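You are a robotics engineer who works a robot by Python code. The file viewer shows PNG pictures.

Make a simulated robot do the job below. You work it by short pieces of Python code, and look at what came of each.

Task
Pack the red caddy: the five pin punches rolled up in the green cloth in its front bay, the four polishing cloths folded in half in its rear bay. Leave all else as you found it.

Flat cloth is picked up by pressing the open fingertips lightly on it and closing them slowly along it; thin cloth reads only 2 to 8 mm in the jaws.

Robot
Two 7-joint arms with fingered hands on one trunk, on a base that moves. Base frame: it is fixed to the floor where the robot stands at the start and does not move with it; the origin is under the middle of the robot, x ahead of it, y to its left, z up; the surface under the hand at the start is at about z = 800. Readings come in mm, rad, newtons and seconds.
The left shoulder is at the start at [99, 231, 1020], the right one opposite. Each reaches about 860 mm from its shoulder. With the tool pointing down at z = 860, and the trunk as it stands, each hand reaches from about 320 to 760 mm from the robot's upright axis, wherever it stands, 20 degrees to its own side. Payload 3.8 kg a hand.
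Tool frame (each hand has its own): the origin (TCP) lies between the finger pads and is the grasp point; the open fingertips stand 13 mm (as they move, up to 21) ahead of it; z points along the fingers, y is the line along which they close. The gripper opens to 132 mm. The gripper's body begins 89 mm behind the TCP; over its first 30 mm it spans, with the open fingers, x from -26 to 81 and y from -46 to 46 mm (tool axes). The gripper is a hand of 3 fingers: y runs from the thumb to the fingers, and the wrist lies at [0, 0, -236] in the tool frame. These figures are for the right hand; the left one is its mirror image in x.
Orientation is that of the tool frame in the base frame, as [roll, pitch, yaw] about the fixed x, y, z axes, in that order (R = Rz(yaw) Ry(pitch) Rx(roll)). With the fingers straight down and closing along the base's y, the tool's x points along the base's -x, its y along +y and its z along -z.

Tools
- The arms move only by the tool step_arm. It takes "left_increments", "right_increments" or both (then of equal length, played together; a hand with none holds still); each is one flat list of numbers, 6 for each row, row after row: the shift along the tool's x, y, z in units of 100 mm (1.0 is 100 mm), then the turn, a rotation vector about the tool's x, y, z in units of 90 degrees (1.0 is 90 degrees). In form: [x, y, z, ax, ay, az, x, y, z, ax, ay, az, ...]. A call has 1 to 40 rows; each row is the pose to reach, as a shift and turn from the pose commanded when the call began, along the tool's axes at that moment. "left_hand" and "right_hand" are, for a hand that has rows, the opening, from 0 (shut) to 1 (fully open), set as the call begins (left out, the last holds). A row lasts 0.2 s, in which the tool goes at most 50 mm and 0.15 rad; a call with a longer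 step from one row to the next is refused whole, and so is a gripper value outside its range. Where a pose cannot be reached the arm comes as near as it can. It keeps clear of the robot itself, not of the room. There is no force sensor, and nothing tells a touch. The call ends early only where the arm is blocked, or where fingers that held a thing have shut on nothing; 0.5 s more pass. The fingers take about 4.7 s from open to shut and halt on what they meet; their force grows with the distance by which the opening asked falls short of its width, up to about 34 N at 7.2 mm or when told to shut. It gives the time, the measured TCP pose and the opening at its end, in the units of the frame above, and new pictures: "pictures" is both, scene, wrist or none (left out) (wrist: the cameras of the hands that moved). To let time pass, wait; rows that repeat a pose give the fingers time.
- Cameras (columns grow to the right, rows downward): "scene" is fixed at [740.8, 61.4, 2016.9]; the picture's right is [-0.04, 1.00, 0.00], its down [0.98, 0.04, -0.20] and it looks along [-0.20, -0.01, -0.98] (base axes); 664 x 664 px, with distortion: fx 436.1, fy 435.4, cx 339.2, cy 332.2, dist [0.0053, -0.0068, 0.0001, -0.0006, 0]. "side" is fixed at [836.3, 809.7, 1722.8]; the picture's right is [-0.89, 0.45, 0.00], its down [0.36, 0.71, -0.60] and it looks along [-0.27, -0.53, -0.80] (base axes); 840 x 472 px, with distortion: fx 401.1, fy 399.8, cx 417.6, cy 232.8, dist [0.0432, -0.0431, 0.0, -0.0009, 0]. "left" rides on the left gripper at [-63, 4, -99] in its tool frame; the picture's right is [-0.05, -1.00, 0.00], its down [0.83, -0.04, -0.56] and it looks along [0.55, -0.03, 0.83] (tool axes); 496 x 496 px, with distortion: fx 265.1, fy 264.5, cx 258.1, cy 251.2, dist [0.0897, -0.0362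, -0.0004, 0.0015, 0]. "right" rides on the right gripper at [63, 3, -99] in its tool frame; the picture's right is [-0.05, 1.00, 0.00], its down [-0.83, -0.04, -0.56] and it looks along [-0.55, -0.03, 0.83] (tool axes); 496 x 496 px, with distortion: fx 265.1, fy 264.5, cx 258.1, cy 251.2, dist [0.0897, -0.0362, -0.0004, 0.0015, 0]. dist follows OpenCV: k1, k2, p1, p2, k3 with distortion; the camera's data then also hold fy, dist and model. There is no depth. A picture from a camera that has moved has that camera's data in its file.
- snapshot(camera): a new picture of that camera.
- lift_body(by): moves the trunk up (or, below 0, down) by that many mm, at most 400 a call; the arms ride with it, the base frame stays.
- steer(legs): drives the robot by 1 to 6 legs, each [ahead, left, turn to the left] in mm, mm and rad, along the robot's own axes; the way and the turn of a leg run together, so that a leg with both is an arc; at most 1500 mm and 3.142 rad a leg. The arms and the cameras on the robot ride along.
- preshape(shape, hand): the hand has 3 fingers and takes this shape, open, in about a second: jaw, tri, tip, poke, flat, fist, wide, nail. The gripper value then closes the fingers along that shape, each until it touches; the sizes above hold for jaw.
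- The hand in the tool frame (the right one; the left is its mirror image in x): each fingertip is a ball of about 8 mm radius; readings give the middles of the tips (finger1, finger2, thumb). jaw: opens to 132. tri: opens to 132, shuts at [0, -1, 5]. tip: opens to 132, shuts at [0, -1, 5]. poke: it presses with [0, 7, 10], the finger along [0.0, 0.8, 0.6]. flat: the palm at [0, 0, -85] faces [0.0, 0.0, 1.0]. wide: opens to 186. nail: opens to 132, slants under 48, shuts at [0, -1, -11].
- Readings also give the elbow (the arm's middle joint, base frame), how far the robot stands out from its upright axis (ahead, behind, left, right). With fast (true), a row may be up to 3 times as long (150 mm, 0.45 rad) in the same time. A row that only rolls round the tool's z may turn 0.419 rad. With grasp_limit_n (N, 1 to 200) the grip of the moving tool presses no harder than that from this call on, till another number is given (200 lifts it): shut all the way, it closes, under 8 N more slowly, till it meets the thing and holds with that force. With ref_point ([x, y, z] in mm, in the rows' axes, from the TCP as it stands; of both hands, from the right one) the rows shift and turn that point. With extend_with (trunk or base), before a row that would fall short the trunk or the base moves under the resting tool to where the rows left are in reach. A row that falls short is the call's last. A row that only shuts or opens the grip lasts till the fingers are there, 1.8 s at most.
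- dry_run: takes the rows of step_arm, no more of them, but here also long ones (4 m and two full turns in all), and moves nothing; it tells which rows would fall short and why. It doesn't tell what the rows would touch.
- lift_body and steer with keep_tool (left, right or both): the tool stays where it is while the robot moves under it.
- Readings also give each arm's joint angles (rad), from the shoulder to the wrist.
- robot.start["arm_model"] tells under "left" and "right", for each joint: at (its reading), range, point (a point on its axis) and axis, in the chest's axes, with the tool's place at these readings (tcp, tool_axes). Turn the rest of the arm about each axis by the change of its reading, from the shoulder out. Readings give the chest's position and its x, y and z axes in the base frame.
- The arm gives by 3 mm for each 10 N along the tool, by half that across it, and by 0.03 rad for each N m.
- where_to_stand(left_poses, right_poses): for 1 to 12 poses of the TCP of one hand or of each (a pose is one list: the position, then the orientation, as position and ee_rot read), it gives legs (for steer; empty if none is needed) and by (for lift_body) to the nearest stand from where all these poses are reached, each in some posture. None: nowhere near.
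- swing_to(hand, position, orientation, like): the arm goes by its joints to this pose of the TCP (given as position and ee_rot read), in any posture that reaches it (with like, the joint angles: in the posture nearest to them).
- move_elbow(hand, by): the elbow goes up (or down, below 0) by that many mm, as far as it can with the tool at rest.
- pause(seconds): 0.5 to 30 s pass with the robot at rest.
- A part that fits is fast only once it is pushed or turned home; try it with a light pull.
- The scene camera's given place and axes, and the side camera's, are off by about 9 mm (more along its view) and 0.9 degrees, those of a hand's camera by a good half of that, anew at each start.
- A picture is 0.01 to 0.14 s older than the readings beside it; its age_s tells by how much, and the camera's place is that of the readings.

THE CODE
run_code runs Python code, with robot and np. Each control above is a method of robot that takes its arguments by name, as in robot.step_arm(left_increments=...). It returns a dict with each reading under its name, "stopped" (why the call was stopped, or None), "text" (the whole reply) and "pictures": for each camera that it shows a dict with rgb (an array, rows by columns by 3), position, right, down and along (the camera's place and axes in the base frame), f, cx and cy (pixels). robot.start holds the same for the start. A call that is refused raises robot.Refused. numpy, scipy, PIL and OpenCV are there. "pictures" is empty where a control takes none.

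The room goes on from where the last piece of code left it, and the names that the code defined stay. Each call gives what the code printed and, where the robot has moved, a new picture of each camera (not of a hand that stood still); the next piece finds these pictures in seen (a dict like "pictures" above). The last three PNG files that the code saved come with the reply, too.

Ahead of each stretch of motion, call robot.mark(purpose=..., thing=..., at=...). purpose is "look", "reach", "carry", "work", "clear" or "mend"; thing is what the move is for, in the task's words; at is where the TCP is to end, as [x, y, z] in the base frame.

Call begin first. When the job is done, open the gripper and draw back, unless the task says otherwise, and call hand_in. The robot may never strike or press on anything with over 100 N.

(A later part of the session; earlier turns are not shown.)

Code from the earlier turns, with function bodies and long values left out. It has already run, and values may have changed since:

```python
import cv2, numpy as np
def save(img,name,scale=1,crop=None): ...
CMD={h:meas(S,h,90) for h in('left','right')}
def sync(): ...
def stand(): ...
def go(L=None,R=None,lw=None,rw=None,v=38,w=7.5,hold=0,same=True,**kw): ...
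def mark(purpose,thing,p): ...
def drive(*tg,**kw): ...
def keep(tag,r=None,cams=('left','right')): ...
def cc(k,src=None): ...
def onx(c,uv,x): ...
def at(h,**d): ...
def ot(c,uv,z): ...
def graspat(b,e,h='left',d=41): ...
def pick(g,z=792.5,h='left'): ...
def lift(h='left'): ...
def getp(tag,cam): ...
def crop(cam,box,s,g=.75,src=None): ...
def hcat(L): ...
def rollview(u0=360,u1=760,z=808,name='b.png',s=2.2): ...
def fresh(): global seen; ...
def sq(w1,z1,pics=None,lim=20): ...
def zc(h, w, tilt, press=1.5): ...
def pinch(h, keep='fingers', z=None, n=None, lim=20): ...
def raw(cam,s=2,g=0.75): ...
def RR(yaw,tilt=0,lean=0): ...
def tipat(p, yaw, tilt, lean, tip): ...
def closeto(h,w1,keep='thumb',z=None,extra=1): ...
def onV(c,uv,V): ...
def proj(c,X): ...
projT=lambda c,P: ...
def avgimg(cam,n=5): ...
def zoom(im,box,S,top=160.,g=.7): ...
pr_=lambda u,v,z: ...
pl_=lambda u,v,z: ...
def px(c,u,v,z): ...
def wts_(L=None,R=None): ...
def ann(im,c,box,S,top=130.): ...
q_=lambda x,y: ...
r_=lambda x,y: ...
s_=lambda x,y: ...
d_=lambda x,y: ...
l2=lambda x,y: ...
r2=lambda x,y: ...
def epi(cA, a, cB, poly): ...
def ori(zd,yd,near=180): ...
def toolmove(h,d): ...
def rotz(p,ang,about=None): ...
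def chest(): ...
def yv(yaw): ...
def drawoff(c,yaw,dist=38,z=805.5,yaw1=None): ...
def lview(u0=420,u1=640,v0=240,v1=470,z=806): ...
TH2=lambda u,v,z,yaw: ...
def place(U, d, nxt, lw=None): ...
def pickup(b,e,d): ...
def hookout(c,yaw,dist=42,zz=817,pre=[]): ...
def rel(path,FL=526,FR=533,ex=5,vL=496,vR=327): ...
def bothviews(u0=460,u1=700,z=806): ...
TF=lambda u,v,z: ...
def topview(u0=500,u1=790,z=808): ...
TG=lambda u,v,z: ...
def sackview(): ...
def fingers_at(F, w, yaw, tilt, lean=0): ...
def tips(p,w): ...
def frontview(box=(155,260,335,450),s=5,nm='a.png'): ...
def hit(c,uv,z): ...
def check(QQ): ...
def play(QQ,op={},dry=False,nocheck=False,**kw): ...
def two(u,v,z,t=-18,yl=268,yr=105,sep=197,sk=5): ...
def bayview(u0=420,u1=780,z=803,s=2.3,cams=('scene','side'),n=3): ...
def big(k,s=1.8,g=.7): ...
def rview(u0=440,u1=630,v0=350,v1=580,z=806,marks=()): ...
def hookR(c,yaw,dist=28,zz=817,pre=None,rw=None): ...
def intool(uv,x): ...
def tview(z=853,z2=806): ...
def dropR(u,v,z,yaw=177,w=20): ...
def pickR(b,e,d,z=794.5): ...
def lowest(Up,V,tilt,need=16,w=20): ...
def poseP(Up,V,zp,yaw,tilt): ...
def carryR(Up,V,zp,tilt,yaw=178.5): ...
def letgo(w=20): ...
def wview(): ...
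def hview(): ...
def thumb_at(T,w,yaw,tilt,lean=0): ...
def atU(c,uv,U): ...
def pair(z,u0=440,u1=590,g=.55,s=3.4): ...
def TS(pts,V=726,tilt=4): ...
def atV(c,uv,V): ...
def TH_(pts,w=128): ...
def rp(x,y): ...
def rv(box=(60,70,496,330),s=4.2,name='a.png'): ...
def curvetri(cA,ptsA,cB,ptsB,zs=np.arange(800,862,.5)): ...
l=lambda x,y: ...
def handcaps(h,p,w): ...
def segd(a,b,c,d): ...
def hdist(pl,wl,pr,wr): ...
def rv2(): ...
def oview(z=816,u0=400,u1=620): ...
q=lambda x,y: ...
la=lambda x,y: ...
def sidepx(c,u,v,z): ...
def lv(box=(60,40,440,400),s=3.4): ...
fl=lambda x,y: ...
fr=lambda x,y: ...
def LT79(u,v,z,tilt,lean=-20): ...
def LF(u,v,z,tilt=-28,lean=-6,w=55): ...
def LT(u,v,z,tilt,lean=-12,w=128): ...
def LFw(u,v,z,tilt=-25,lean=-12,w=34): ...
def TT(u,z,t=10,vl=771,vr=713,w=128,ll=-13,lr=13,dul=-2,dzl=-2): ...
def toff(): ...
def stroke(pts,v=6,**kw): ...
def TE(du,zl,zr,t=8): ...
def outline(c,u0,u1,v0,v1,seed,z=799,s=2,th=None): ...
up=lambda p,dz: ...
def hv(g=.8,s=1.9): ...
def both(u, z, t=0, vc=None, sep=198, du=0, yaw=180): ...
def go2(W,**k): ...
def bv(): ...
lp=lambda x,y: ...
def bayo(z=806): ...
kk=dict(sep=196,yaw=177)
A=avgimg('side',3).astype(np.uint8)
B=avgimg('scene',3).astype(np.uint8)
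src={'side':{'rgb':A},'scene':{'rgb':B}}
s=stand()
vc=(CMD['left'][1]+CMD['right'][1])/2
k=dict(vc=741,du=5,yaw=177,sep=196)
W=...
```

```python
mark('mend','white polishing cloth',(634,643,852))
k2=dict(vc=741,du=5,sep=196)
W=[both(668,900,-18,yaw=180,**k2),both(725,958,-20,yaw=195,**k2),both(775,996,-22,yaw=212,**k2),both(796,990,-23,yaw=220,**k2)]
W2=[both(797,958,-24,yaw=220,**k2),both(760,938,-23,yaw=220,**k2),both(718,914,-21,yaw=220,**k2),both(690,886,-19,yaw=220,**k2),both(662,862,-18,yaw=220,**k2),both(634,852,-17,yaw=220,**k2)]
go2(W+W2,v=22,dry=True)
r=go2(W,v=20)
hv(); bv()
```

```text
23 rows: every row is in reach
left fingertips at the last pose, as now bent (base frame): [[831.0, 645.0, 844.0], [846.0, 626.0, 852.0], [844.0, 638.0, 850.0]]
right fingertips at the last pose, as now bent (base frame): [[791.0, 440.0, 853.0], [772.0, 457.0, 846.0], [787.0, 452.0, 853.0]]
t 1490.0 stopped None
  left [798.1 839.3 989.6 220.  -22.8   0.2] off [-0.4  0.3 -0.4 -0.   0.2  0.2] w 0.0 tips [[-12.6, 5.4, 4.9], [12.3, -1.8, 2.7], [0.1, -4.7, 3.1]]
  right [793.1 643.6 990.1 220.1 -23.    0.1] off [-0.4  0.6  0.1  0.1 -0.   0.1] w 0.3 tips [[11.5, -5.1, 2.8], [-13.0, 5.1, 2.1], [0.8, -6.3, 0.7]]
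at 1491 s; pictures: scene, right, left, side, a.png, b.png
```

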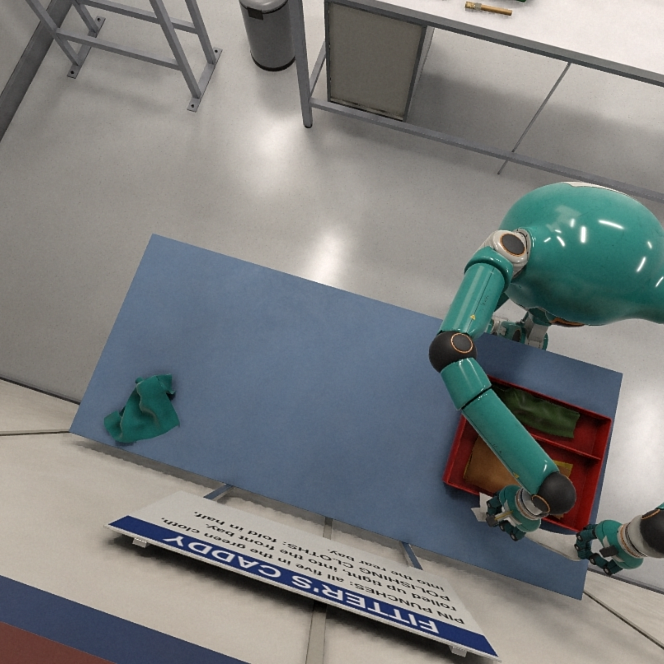

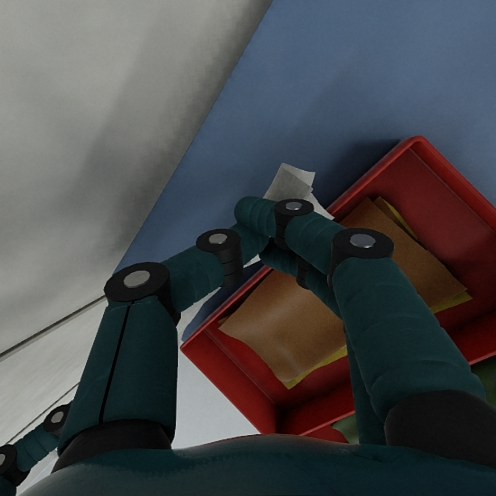

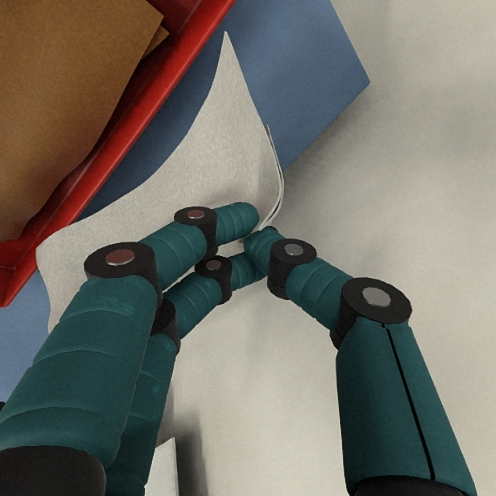

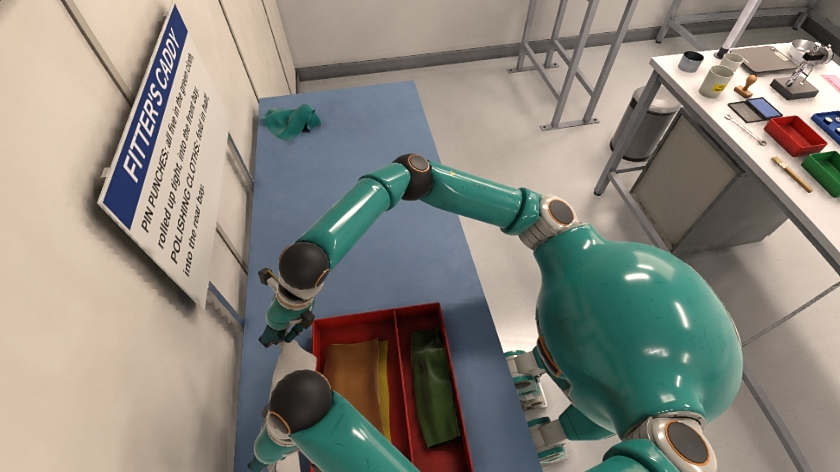

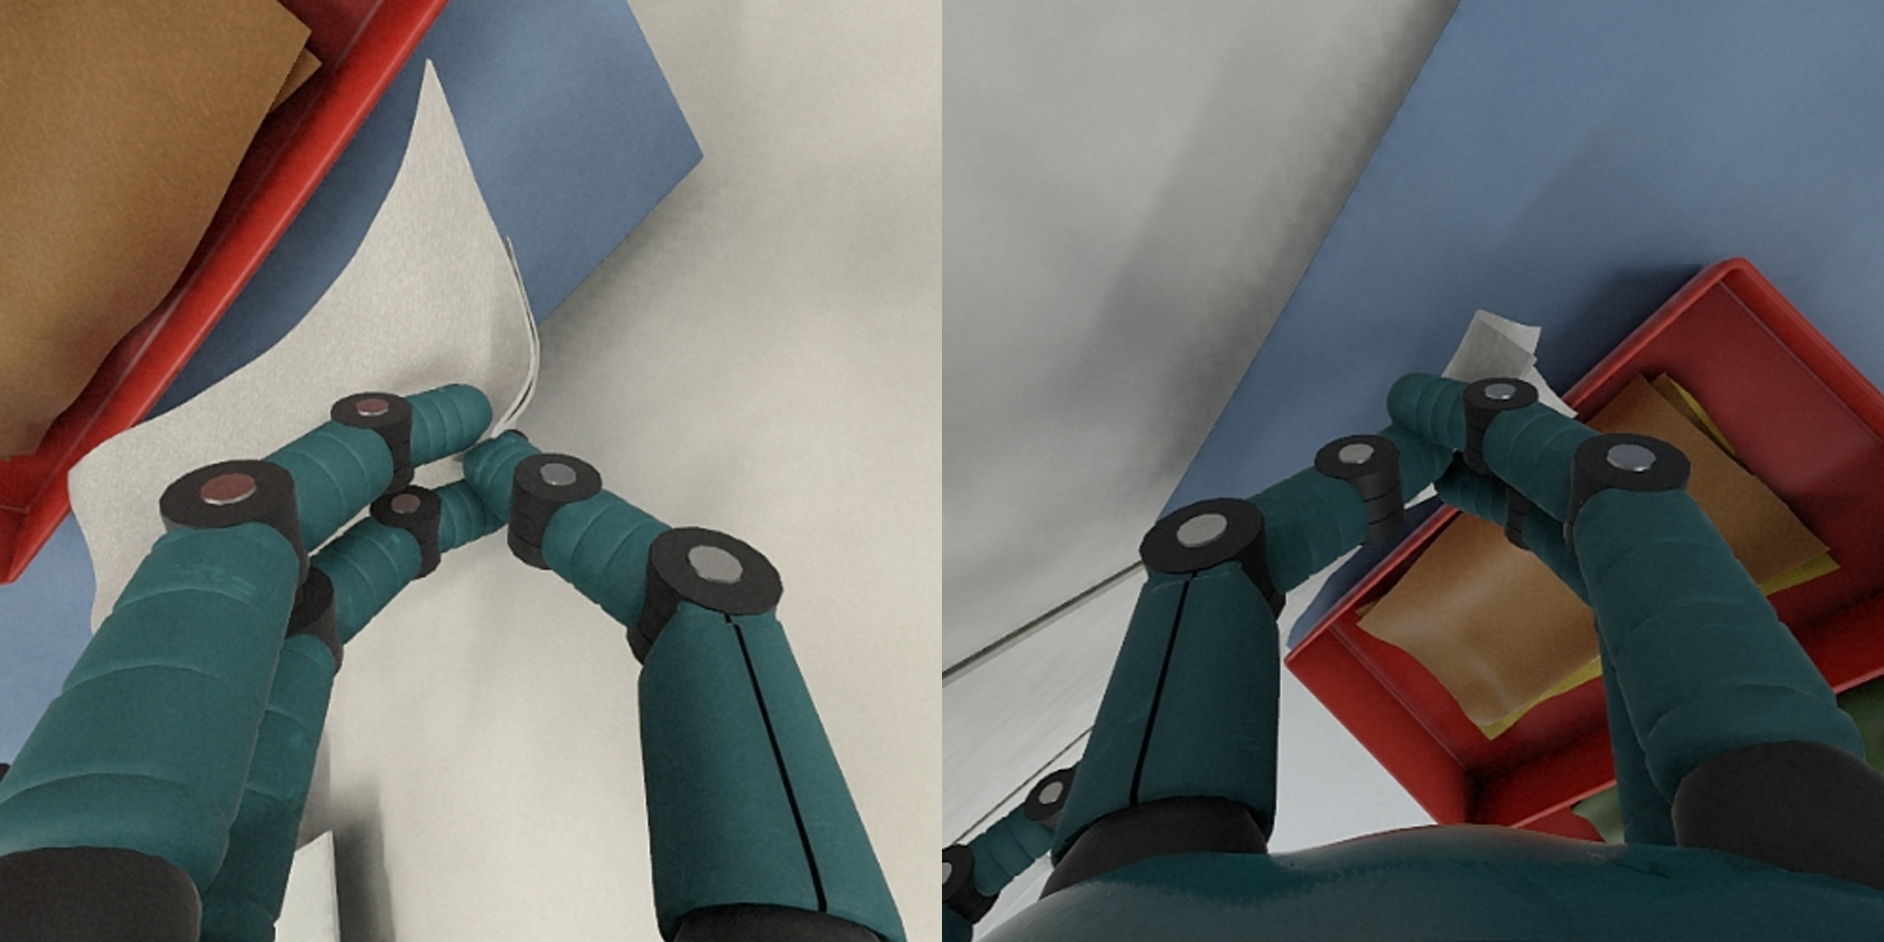

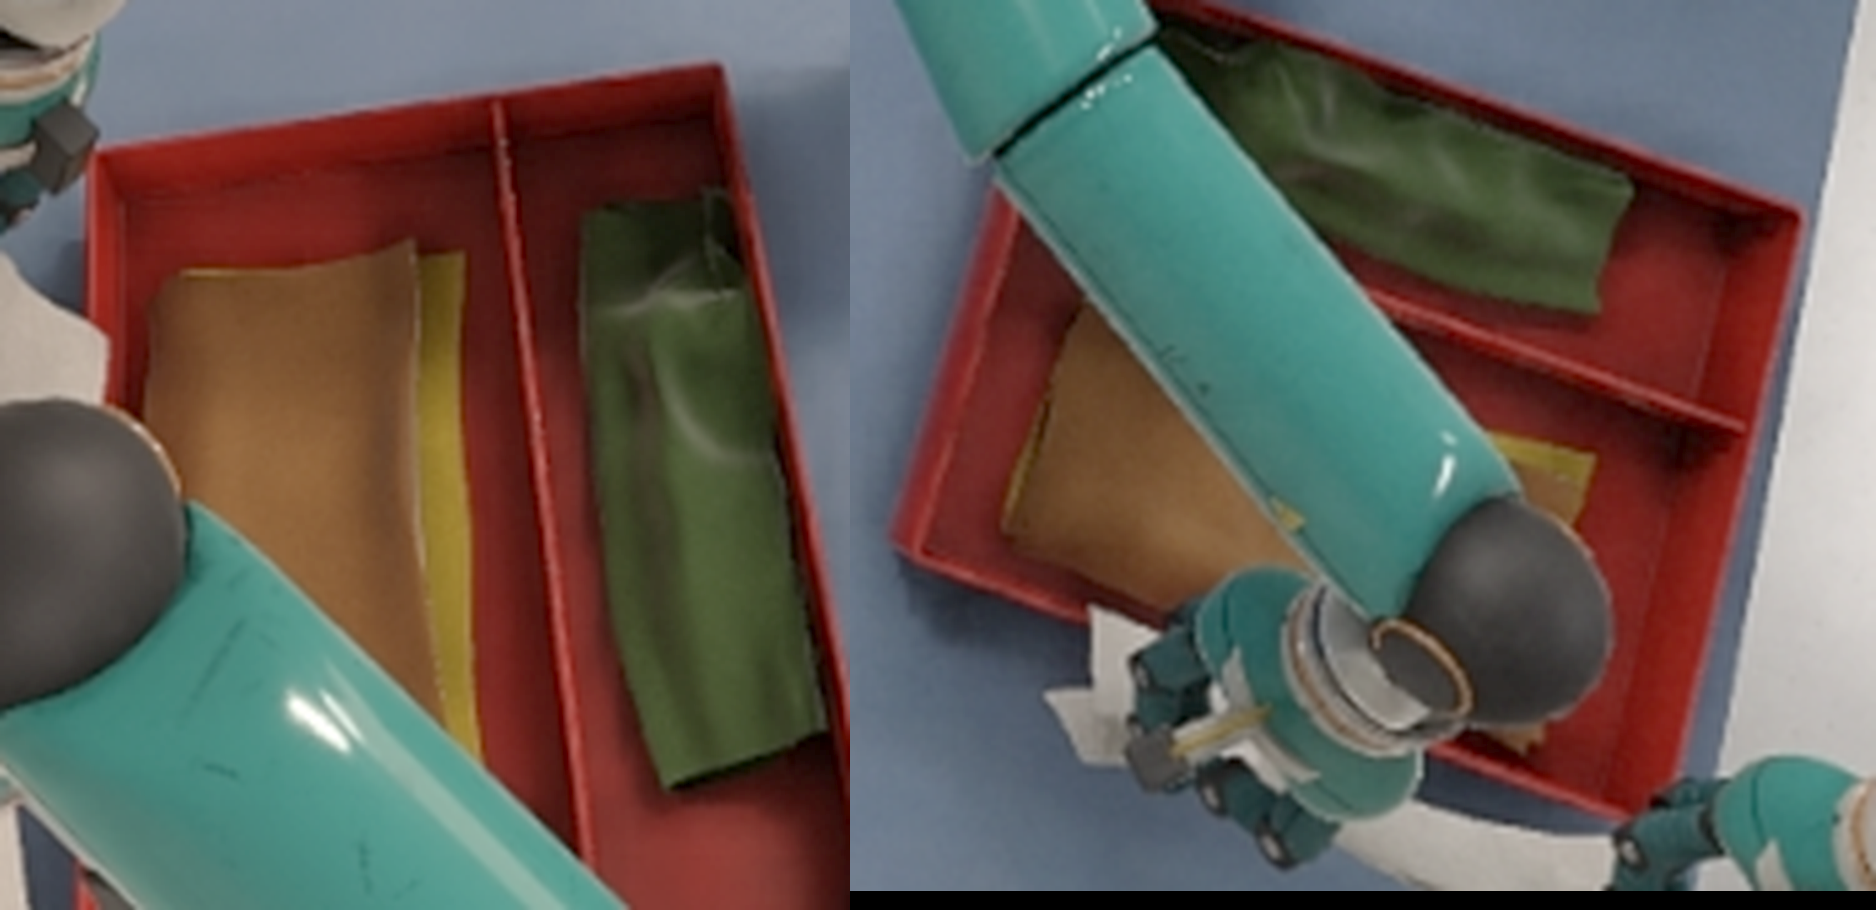

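```python
W2=[both(820,982,-26,yaw=220,**k2),both(815,955,-26,yaw=220,**k2),both(765,938,-23,yaw=220,**k2),both(718,914,-21,yaw=220,**k2),both(690,888,-19,yaw=220,**k2),both(660,866,-18,yaw=220,**k2),both(632,856,-17,yaw=220,**k2)]
r=go2(W2,v=16)
hv(); bv()
```

```text
t 1494.8 stopped None
  left [633.7 839.9 856.3 220.1 -16.9  -0.1] off [-0.8  0.9  0.3  0.1  0.1 -0.1] w 0.0 tips [[-12.2, 5.3, 6.0], [12.3, -1.8, 2.7], [0.1, -4.7, 3.1]]
  right [629.3 643.1 856.2 220.1 -16.9   0.1] off [-0.2  0.1  0.2  0.1  0.1  0.1] w 0.3 tips [[11.5, -5.1, 2.8], [-13.0, 5.1, 2.1], [0.8, -6.3, 0.7]]
at 1495 s; pictures: scene, right, left, side, a.png, b.png
```

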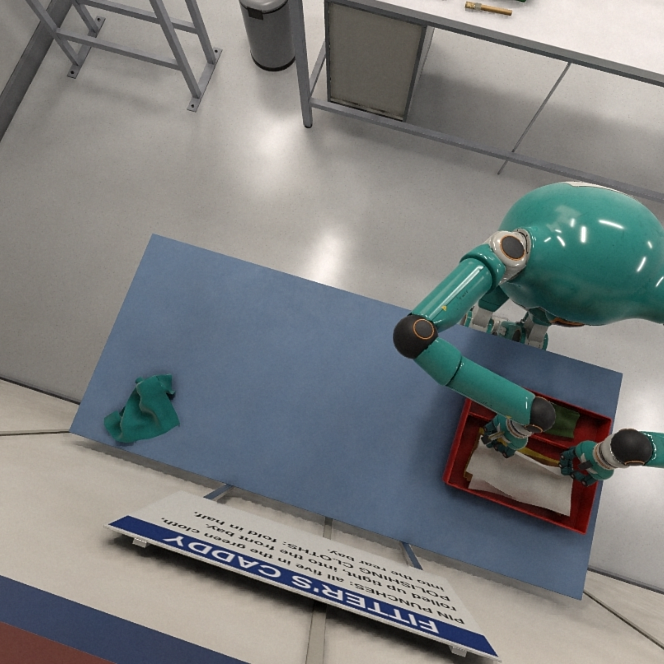

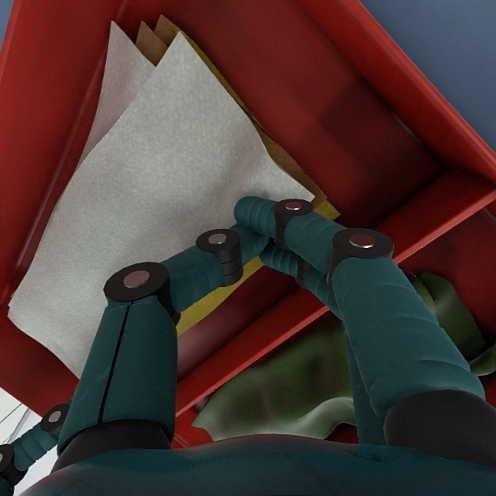

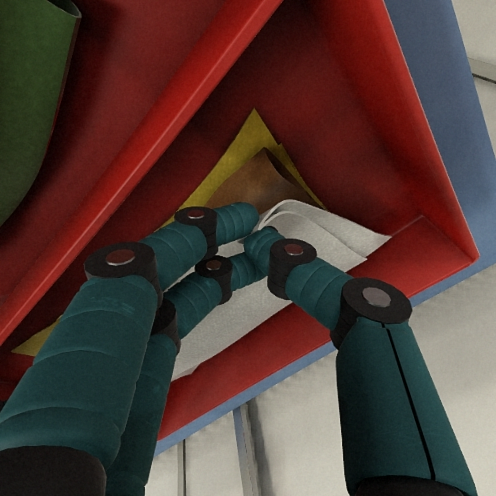

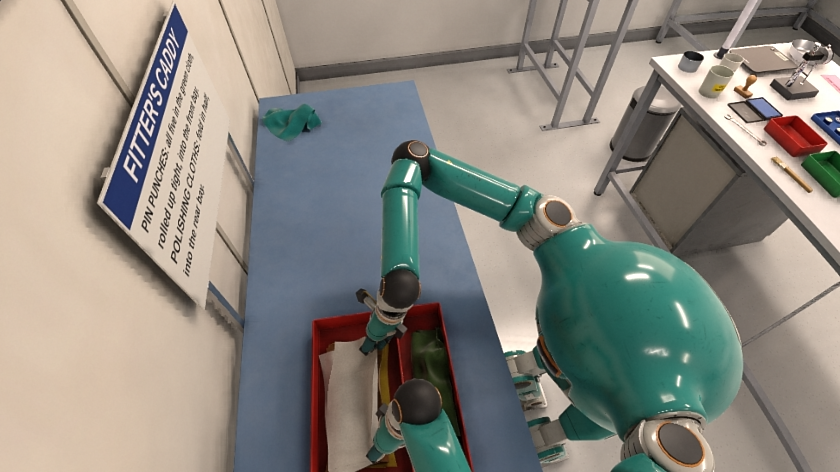

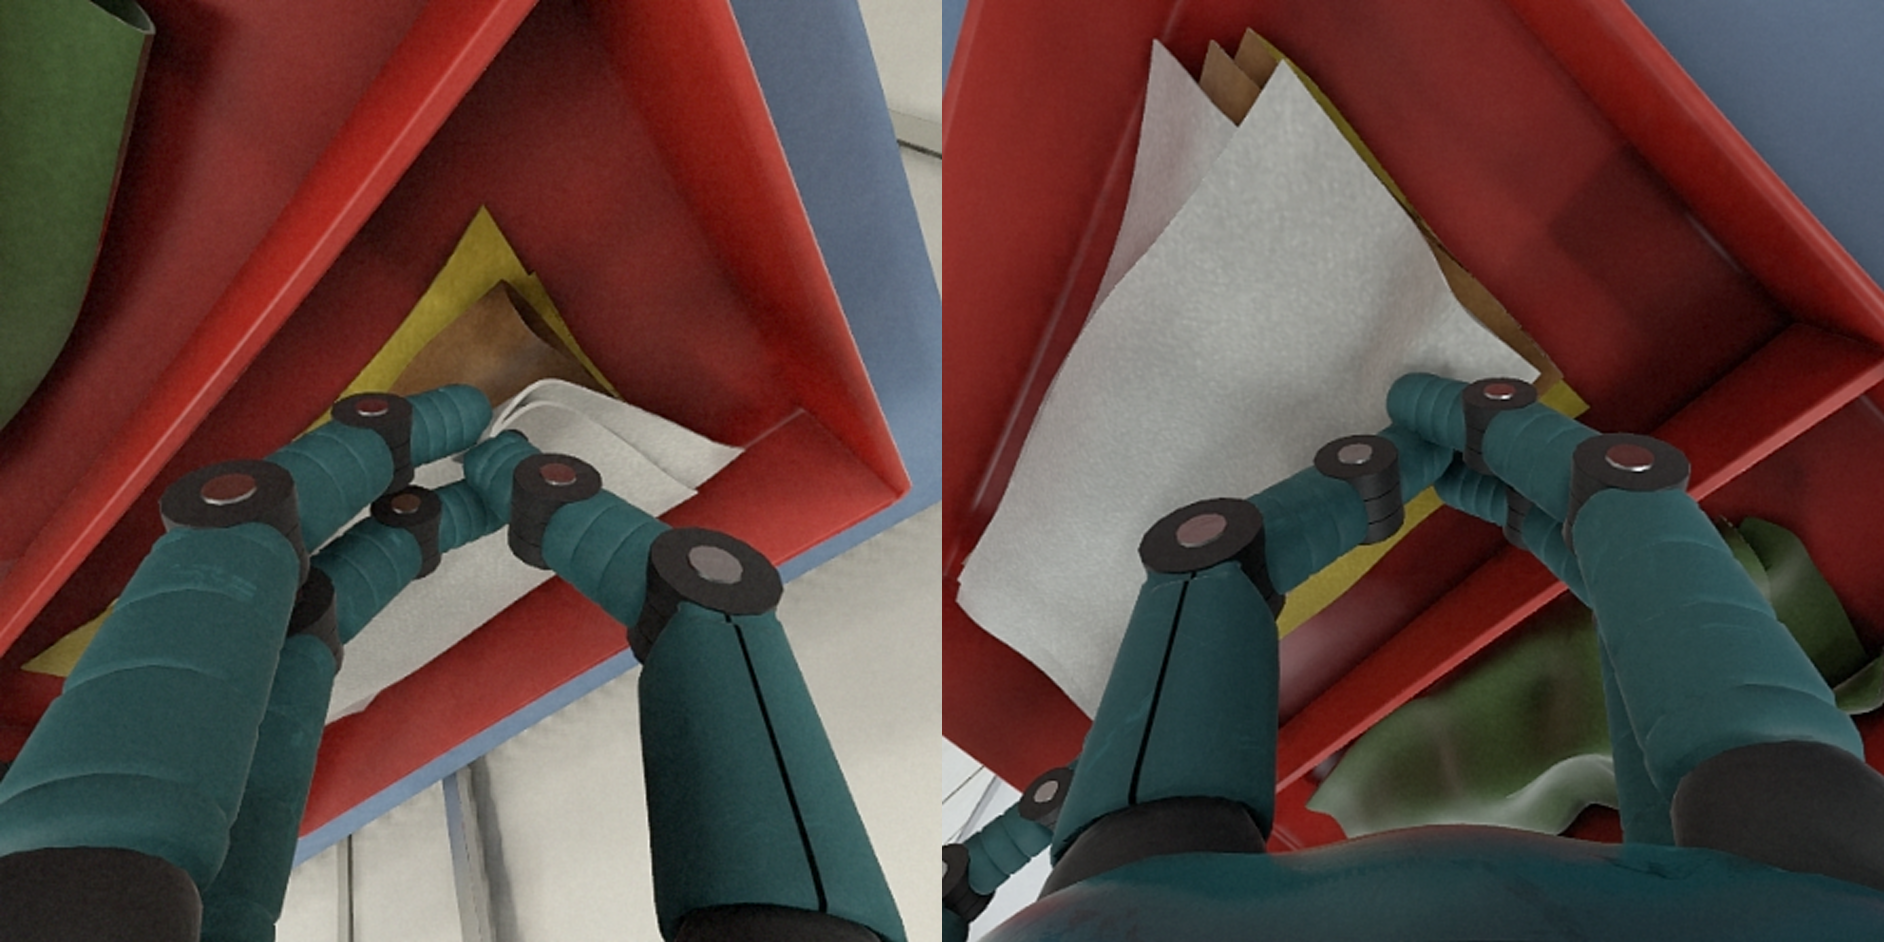

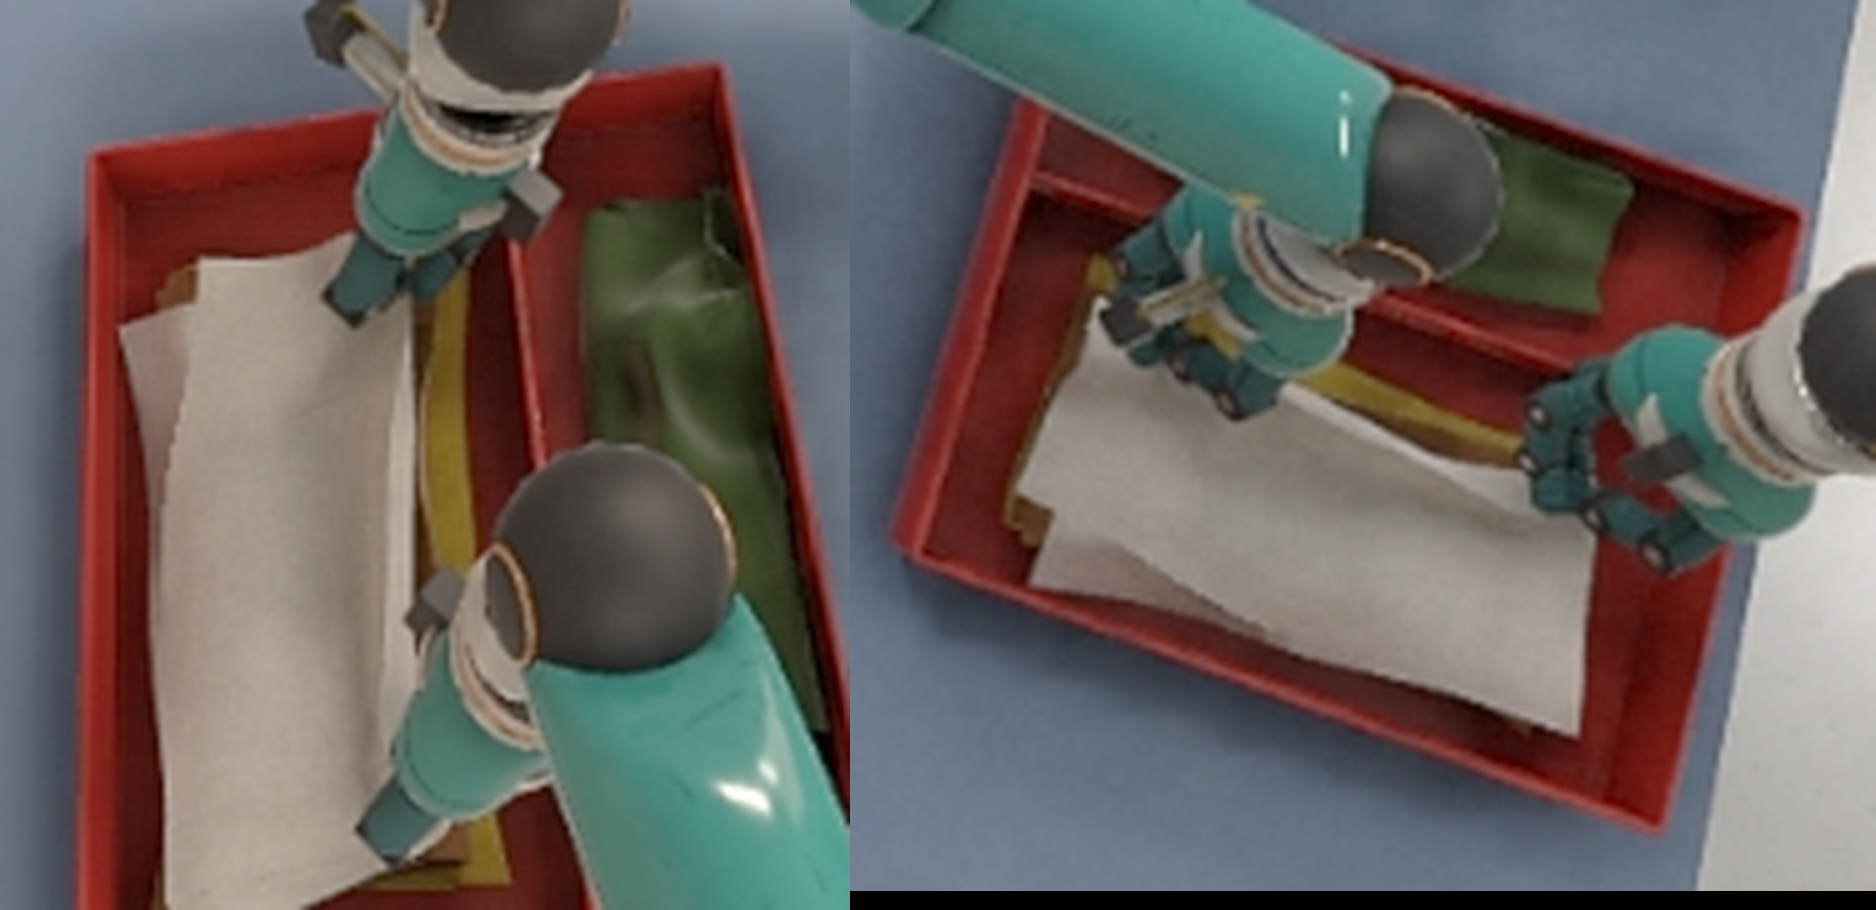

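```python
cr=cc('right'); print('top',ot(cr,rp(1282,58),826),'bot',ot(cr,rp(1154,39),824))
r=go(L=[at('left',z=849,u=634),at('left',z=849,u=634),at('left',z=849,u=634)],R=[at('right',z=846,u=630,tilt=-19),at('right',z=845,u=645,dv=2,tilt=-21),at('right',z=845,u=657,dv=4,tilt=-22)],v=6)
hv(); bv()
```

```text
top [717.6 605.3 826. ] bot [749.  622.4 824. ]
t 1496.9 stopped None
  left [634.4 839.4 848.7 220.1 -16.9  -0.1] off [ 0.4  0.4 -0.3  0.1  0.1 -0.1] w 0.0 tips [[-12.2, 5.3, 6.0], [12.3, -1.8, 2.7], [0.1, -4.7, 3.1]]
  right [656.9 647.3 845.  220.  -21.9   0.2] off [-0.1  0.3  0.   0.   0.1  0.2] w 0.3 tips [[11.5, -5.1, 2.8], [-13.0, 5.1, 2.1], [0.8, -6.3, 0.7]]
at 1497 s; pictures: scene, right, left, side, a.png, b.png
```

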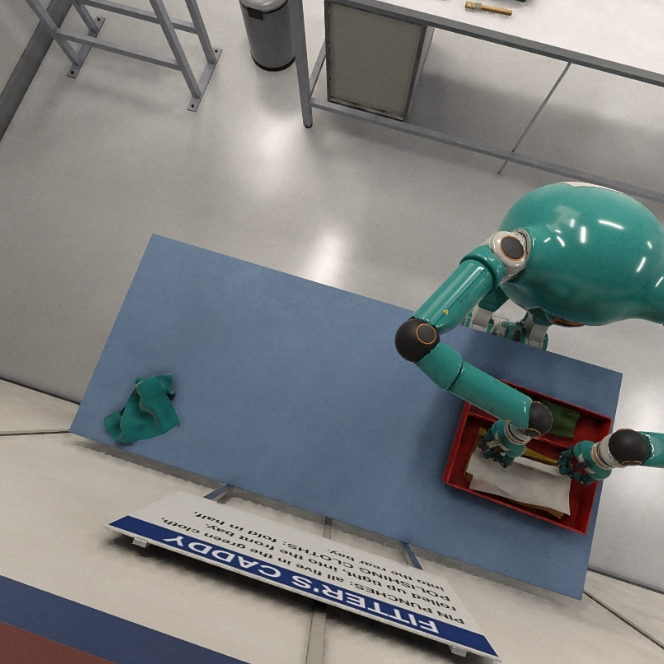

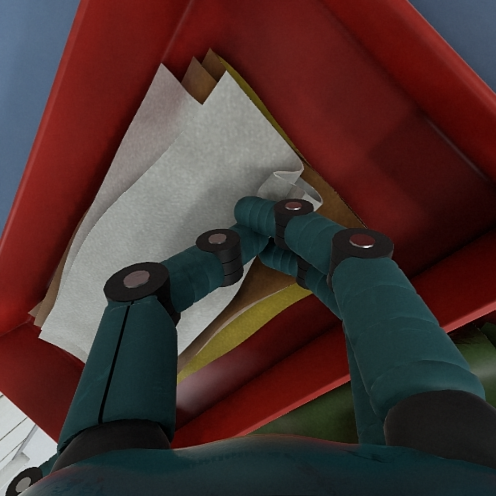

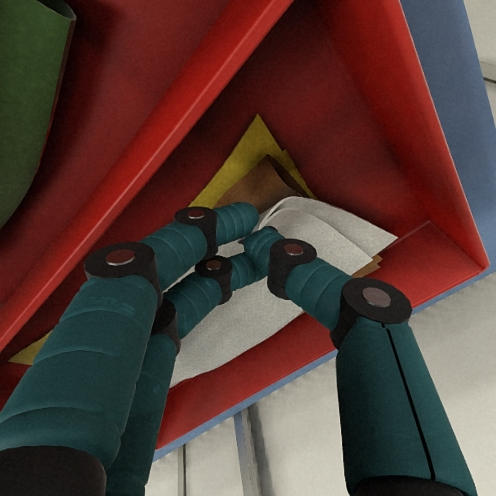

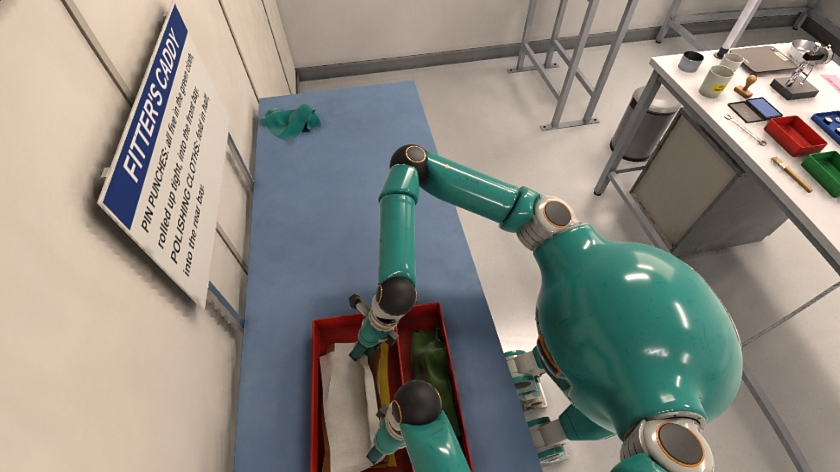

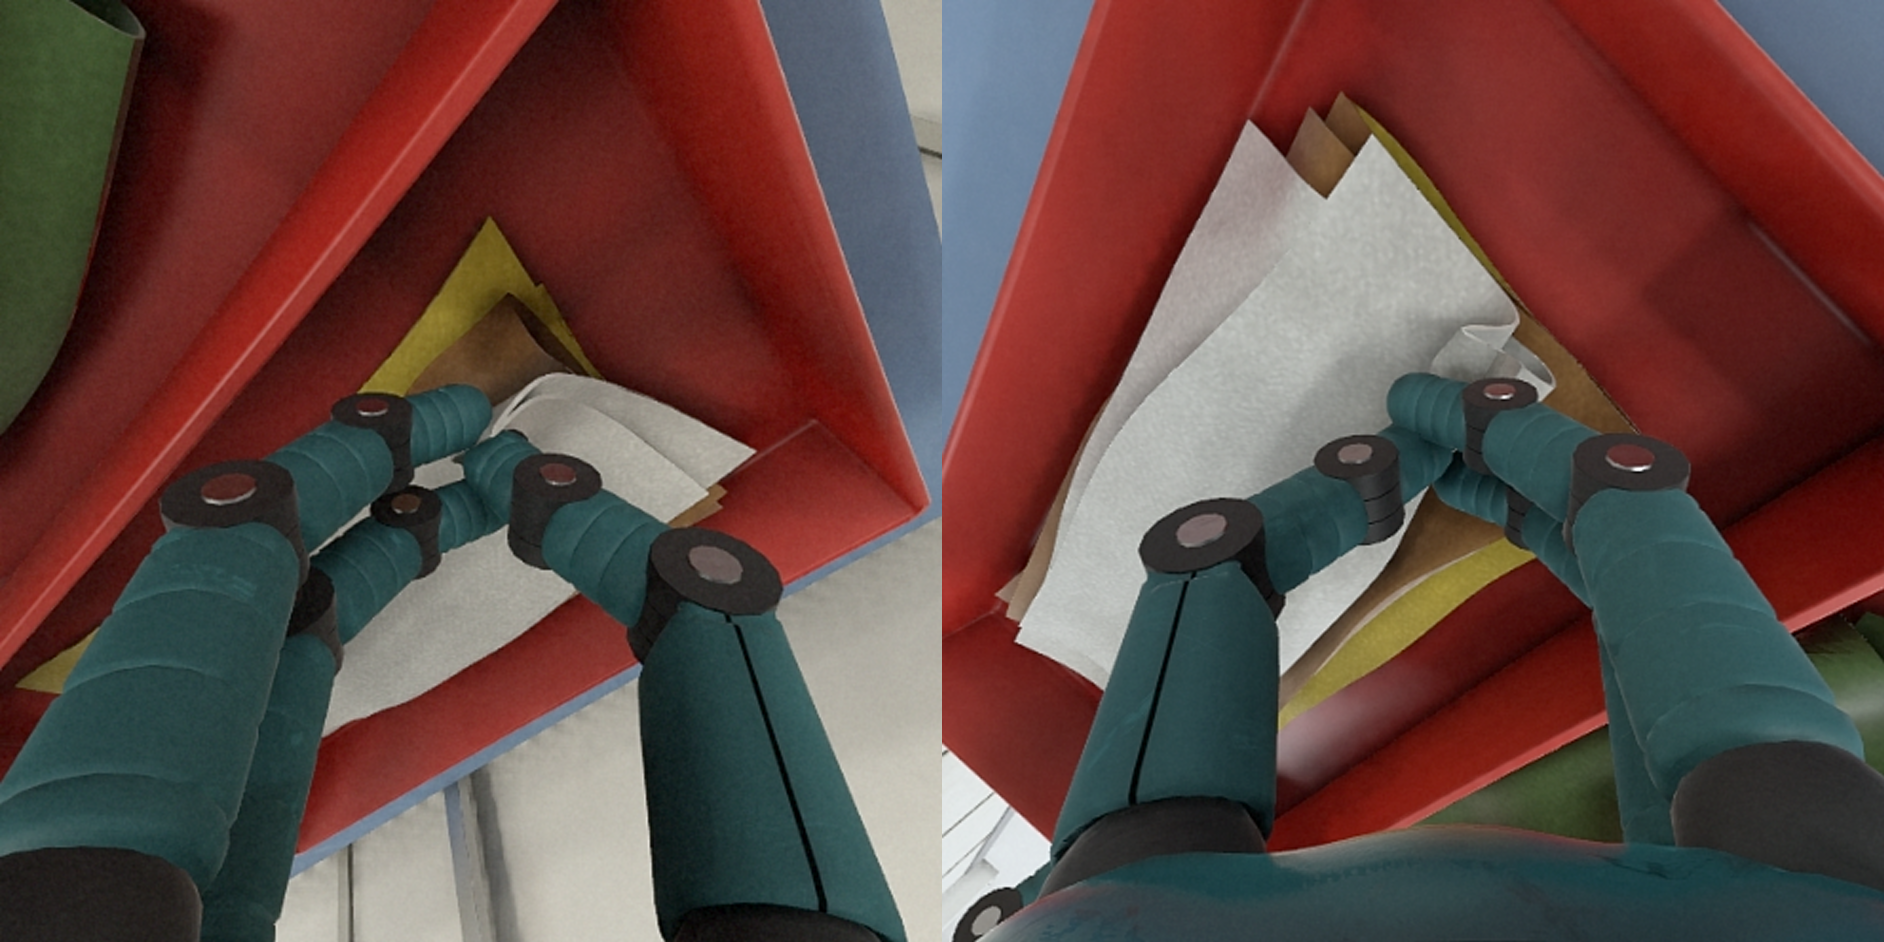

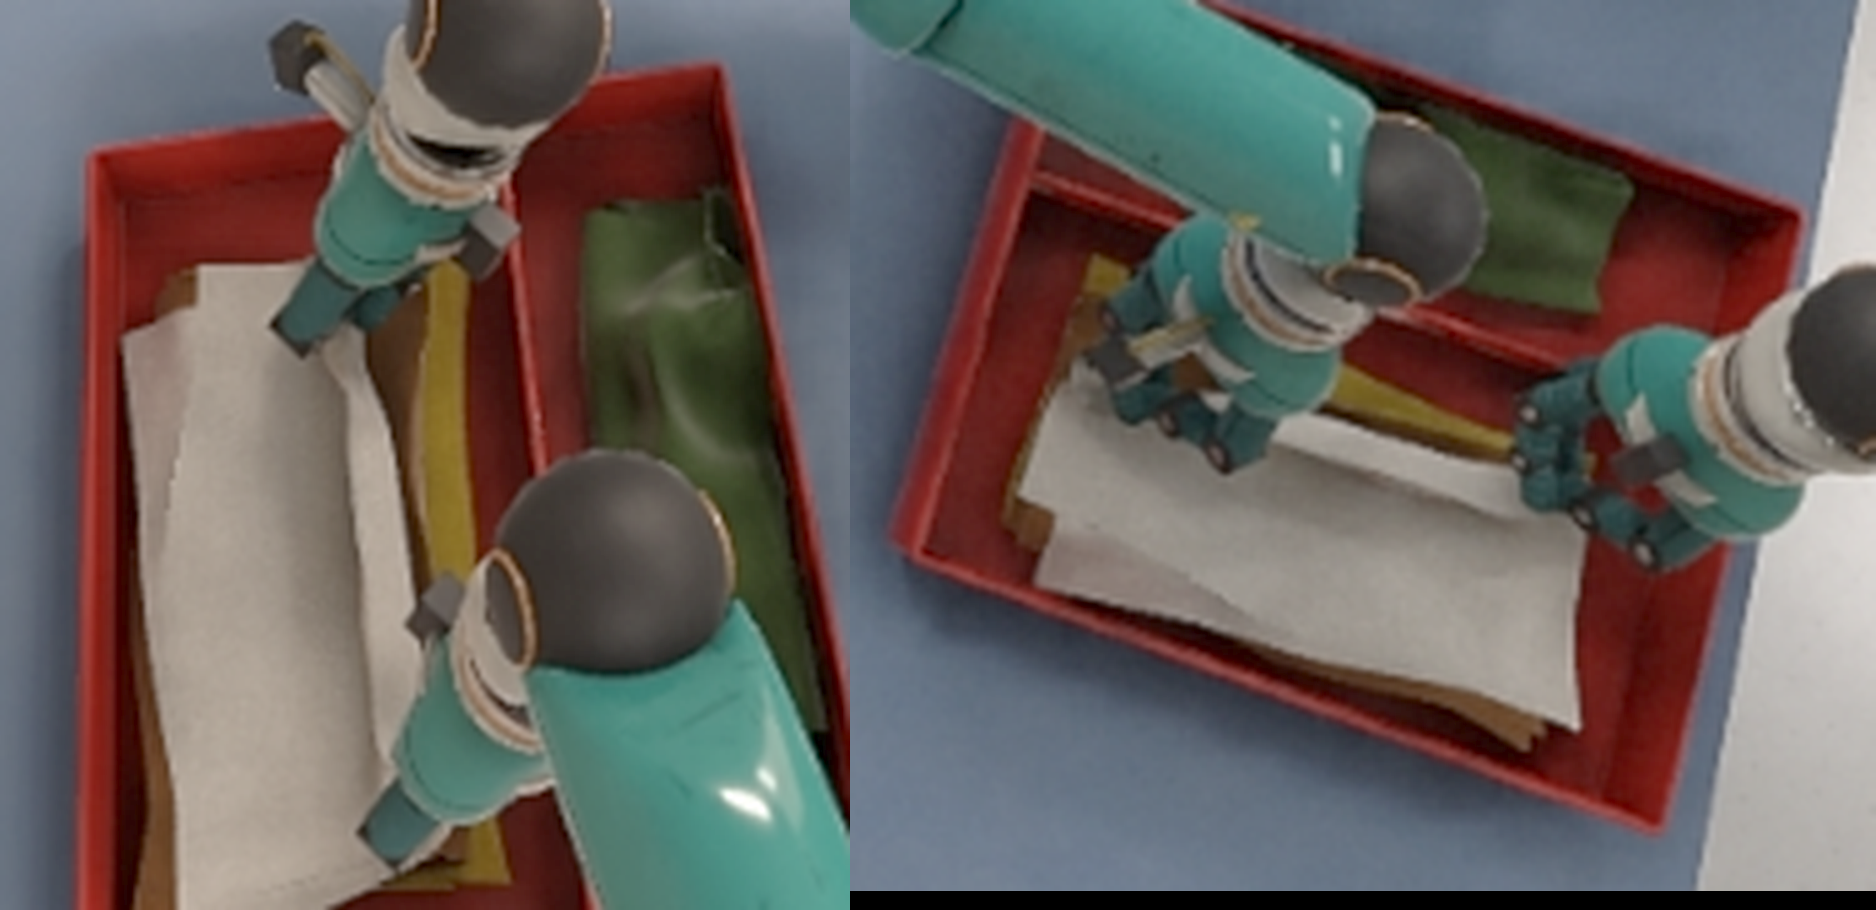

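```python
mark('mend','white polishing cloth',(733,645,945))
L=[np.array([662,839,880,212,-16,0.]),np.array([700,839,915,202,-15,0.]),np.array([722,840,932,195,-14,0.])]
R=[np.array([680,646,882,212,-19,0.]),np.array([712,646,922,202,-16,0.]),np.array([735,646,944,195,-14,0.])]
r=go(L=L,R=R,v=13)
hv(); bv()
```

```text
t 1499.7 stopped None
  left [721.8 839.7 931.9 194.9 -14.1  -0. ] off [-0.2 -0.3 -0.1 -0.1 -0.1 -0. ] w 0.0 tips [[-12.1, 4.8, 5.2], [12.3, -1.8, 2.7], [0.1, -4.7, 3.1]]
  right [734.5 646.5 944.3 195.  -14.3  -0. ] off [-0.5  0.5  0.3 -0.  -0.3 -0. ] w 0.3 tips [[11.5, -5.1, 2.8], [-13.0, 5.1, 2.1], [0.8, -6.3, 0.7]]
at 1501 s; pictures: scene, right, left, side, a.png, b.png
```

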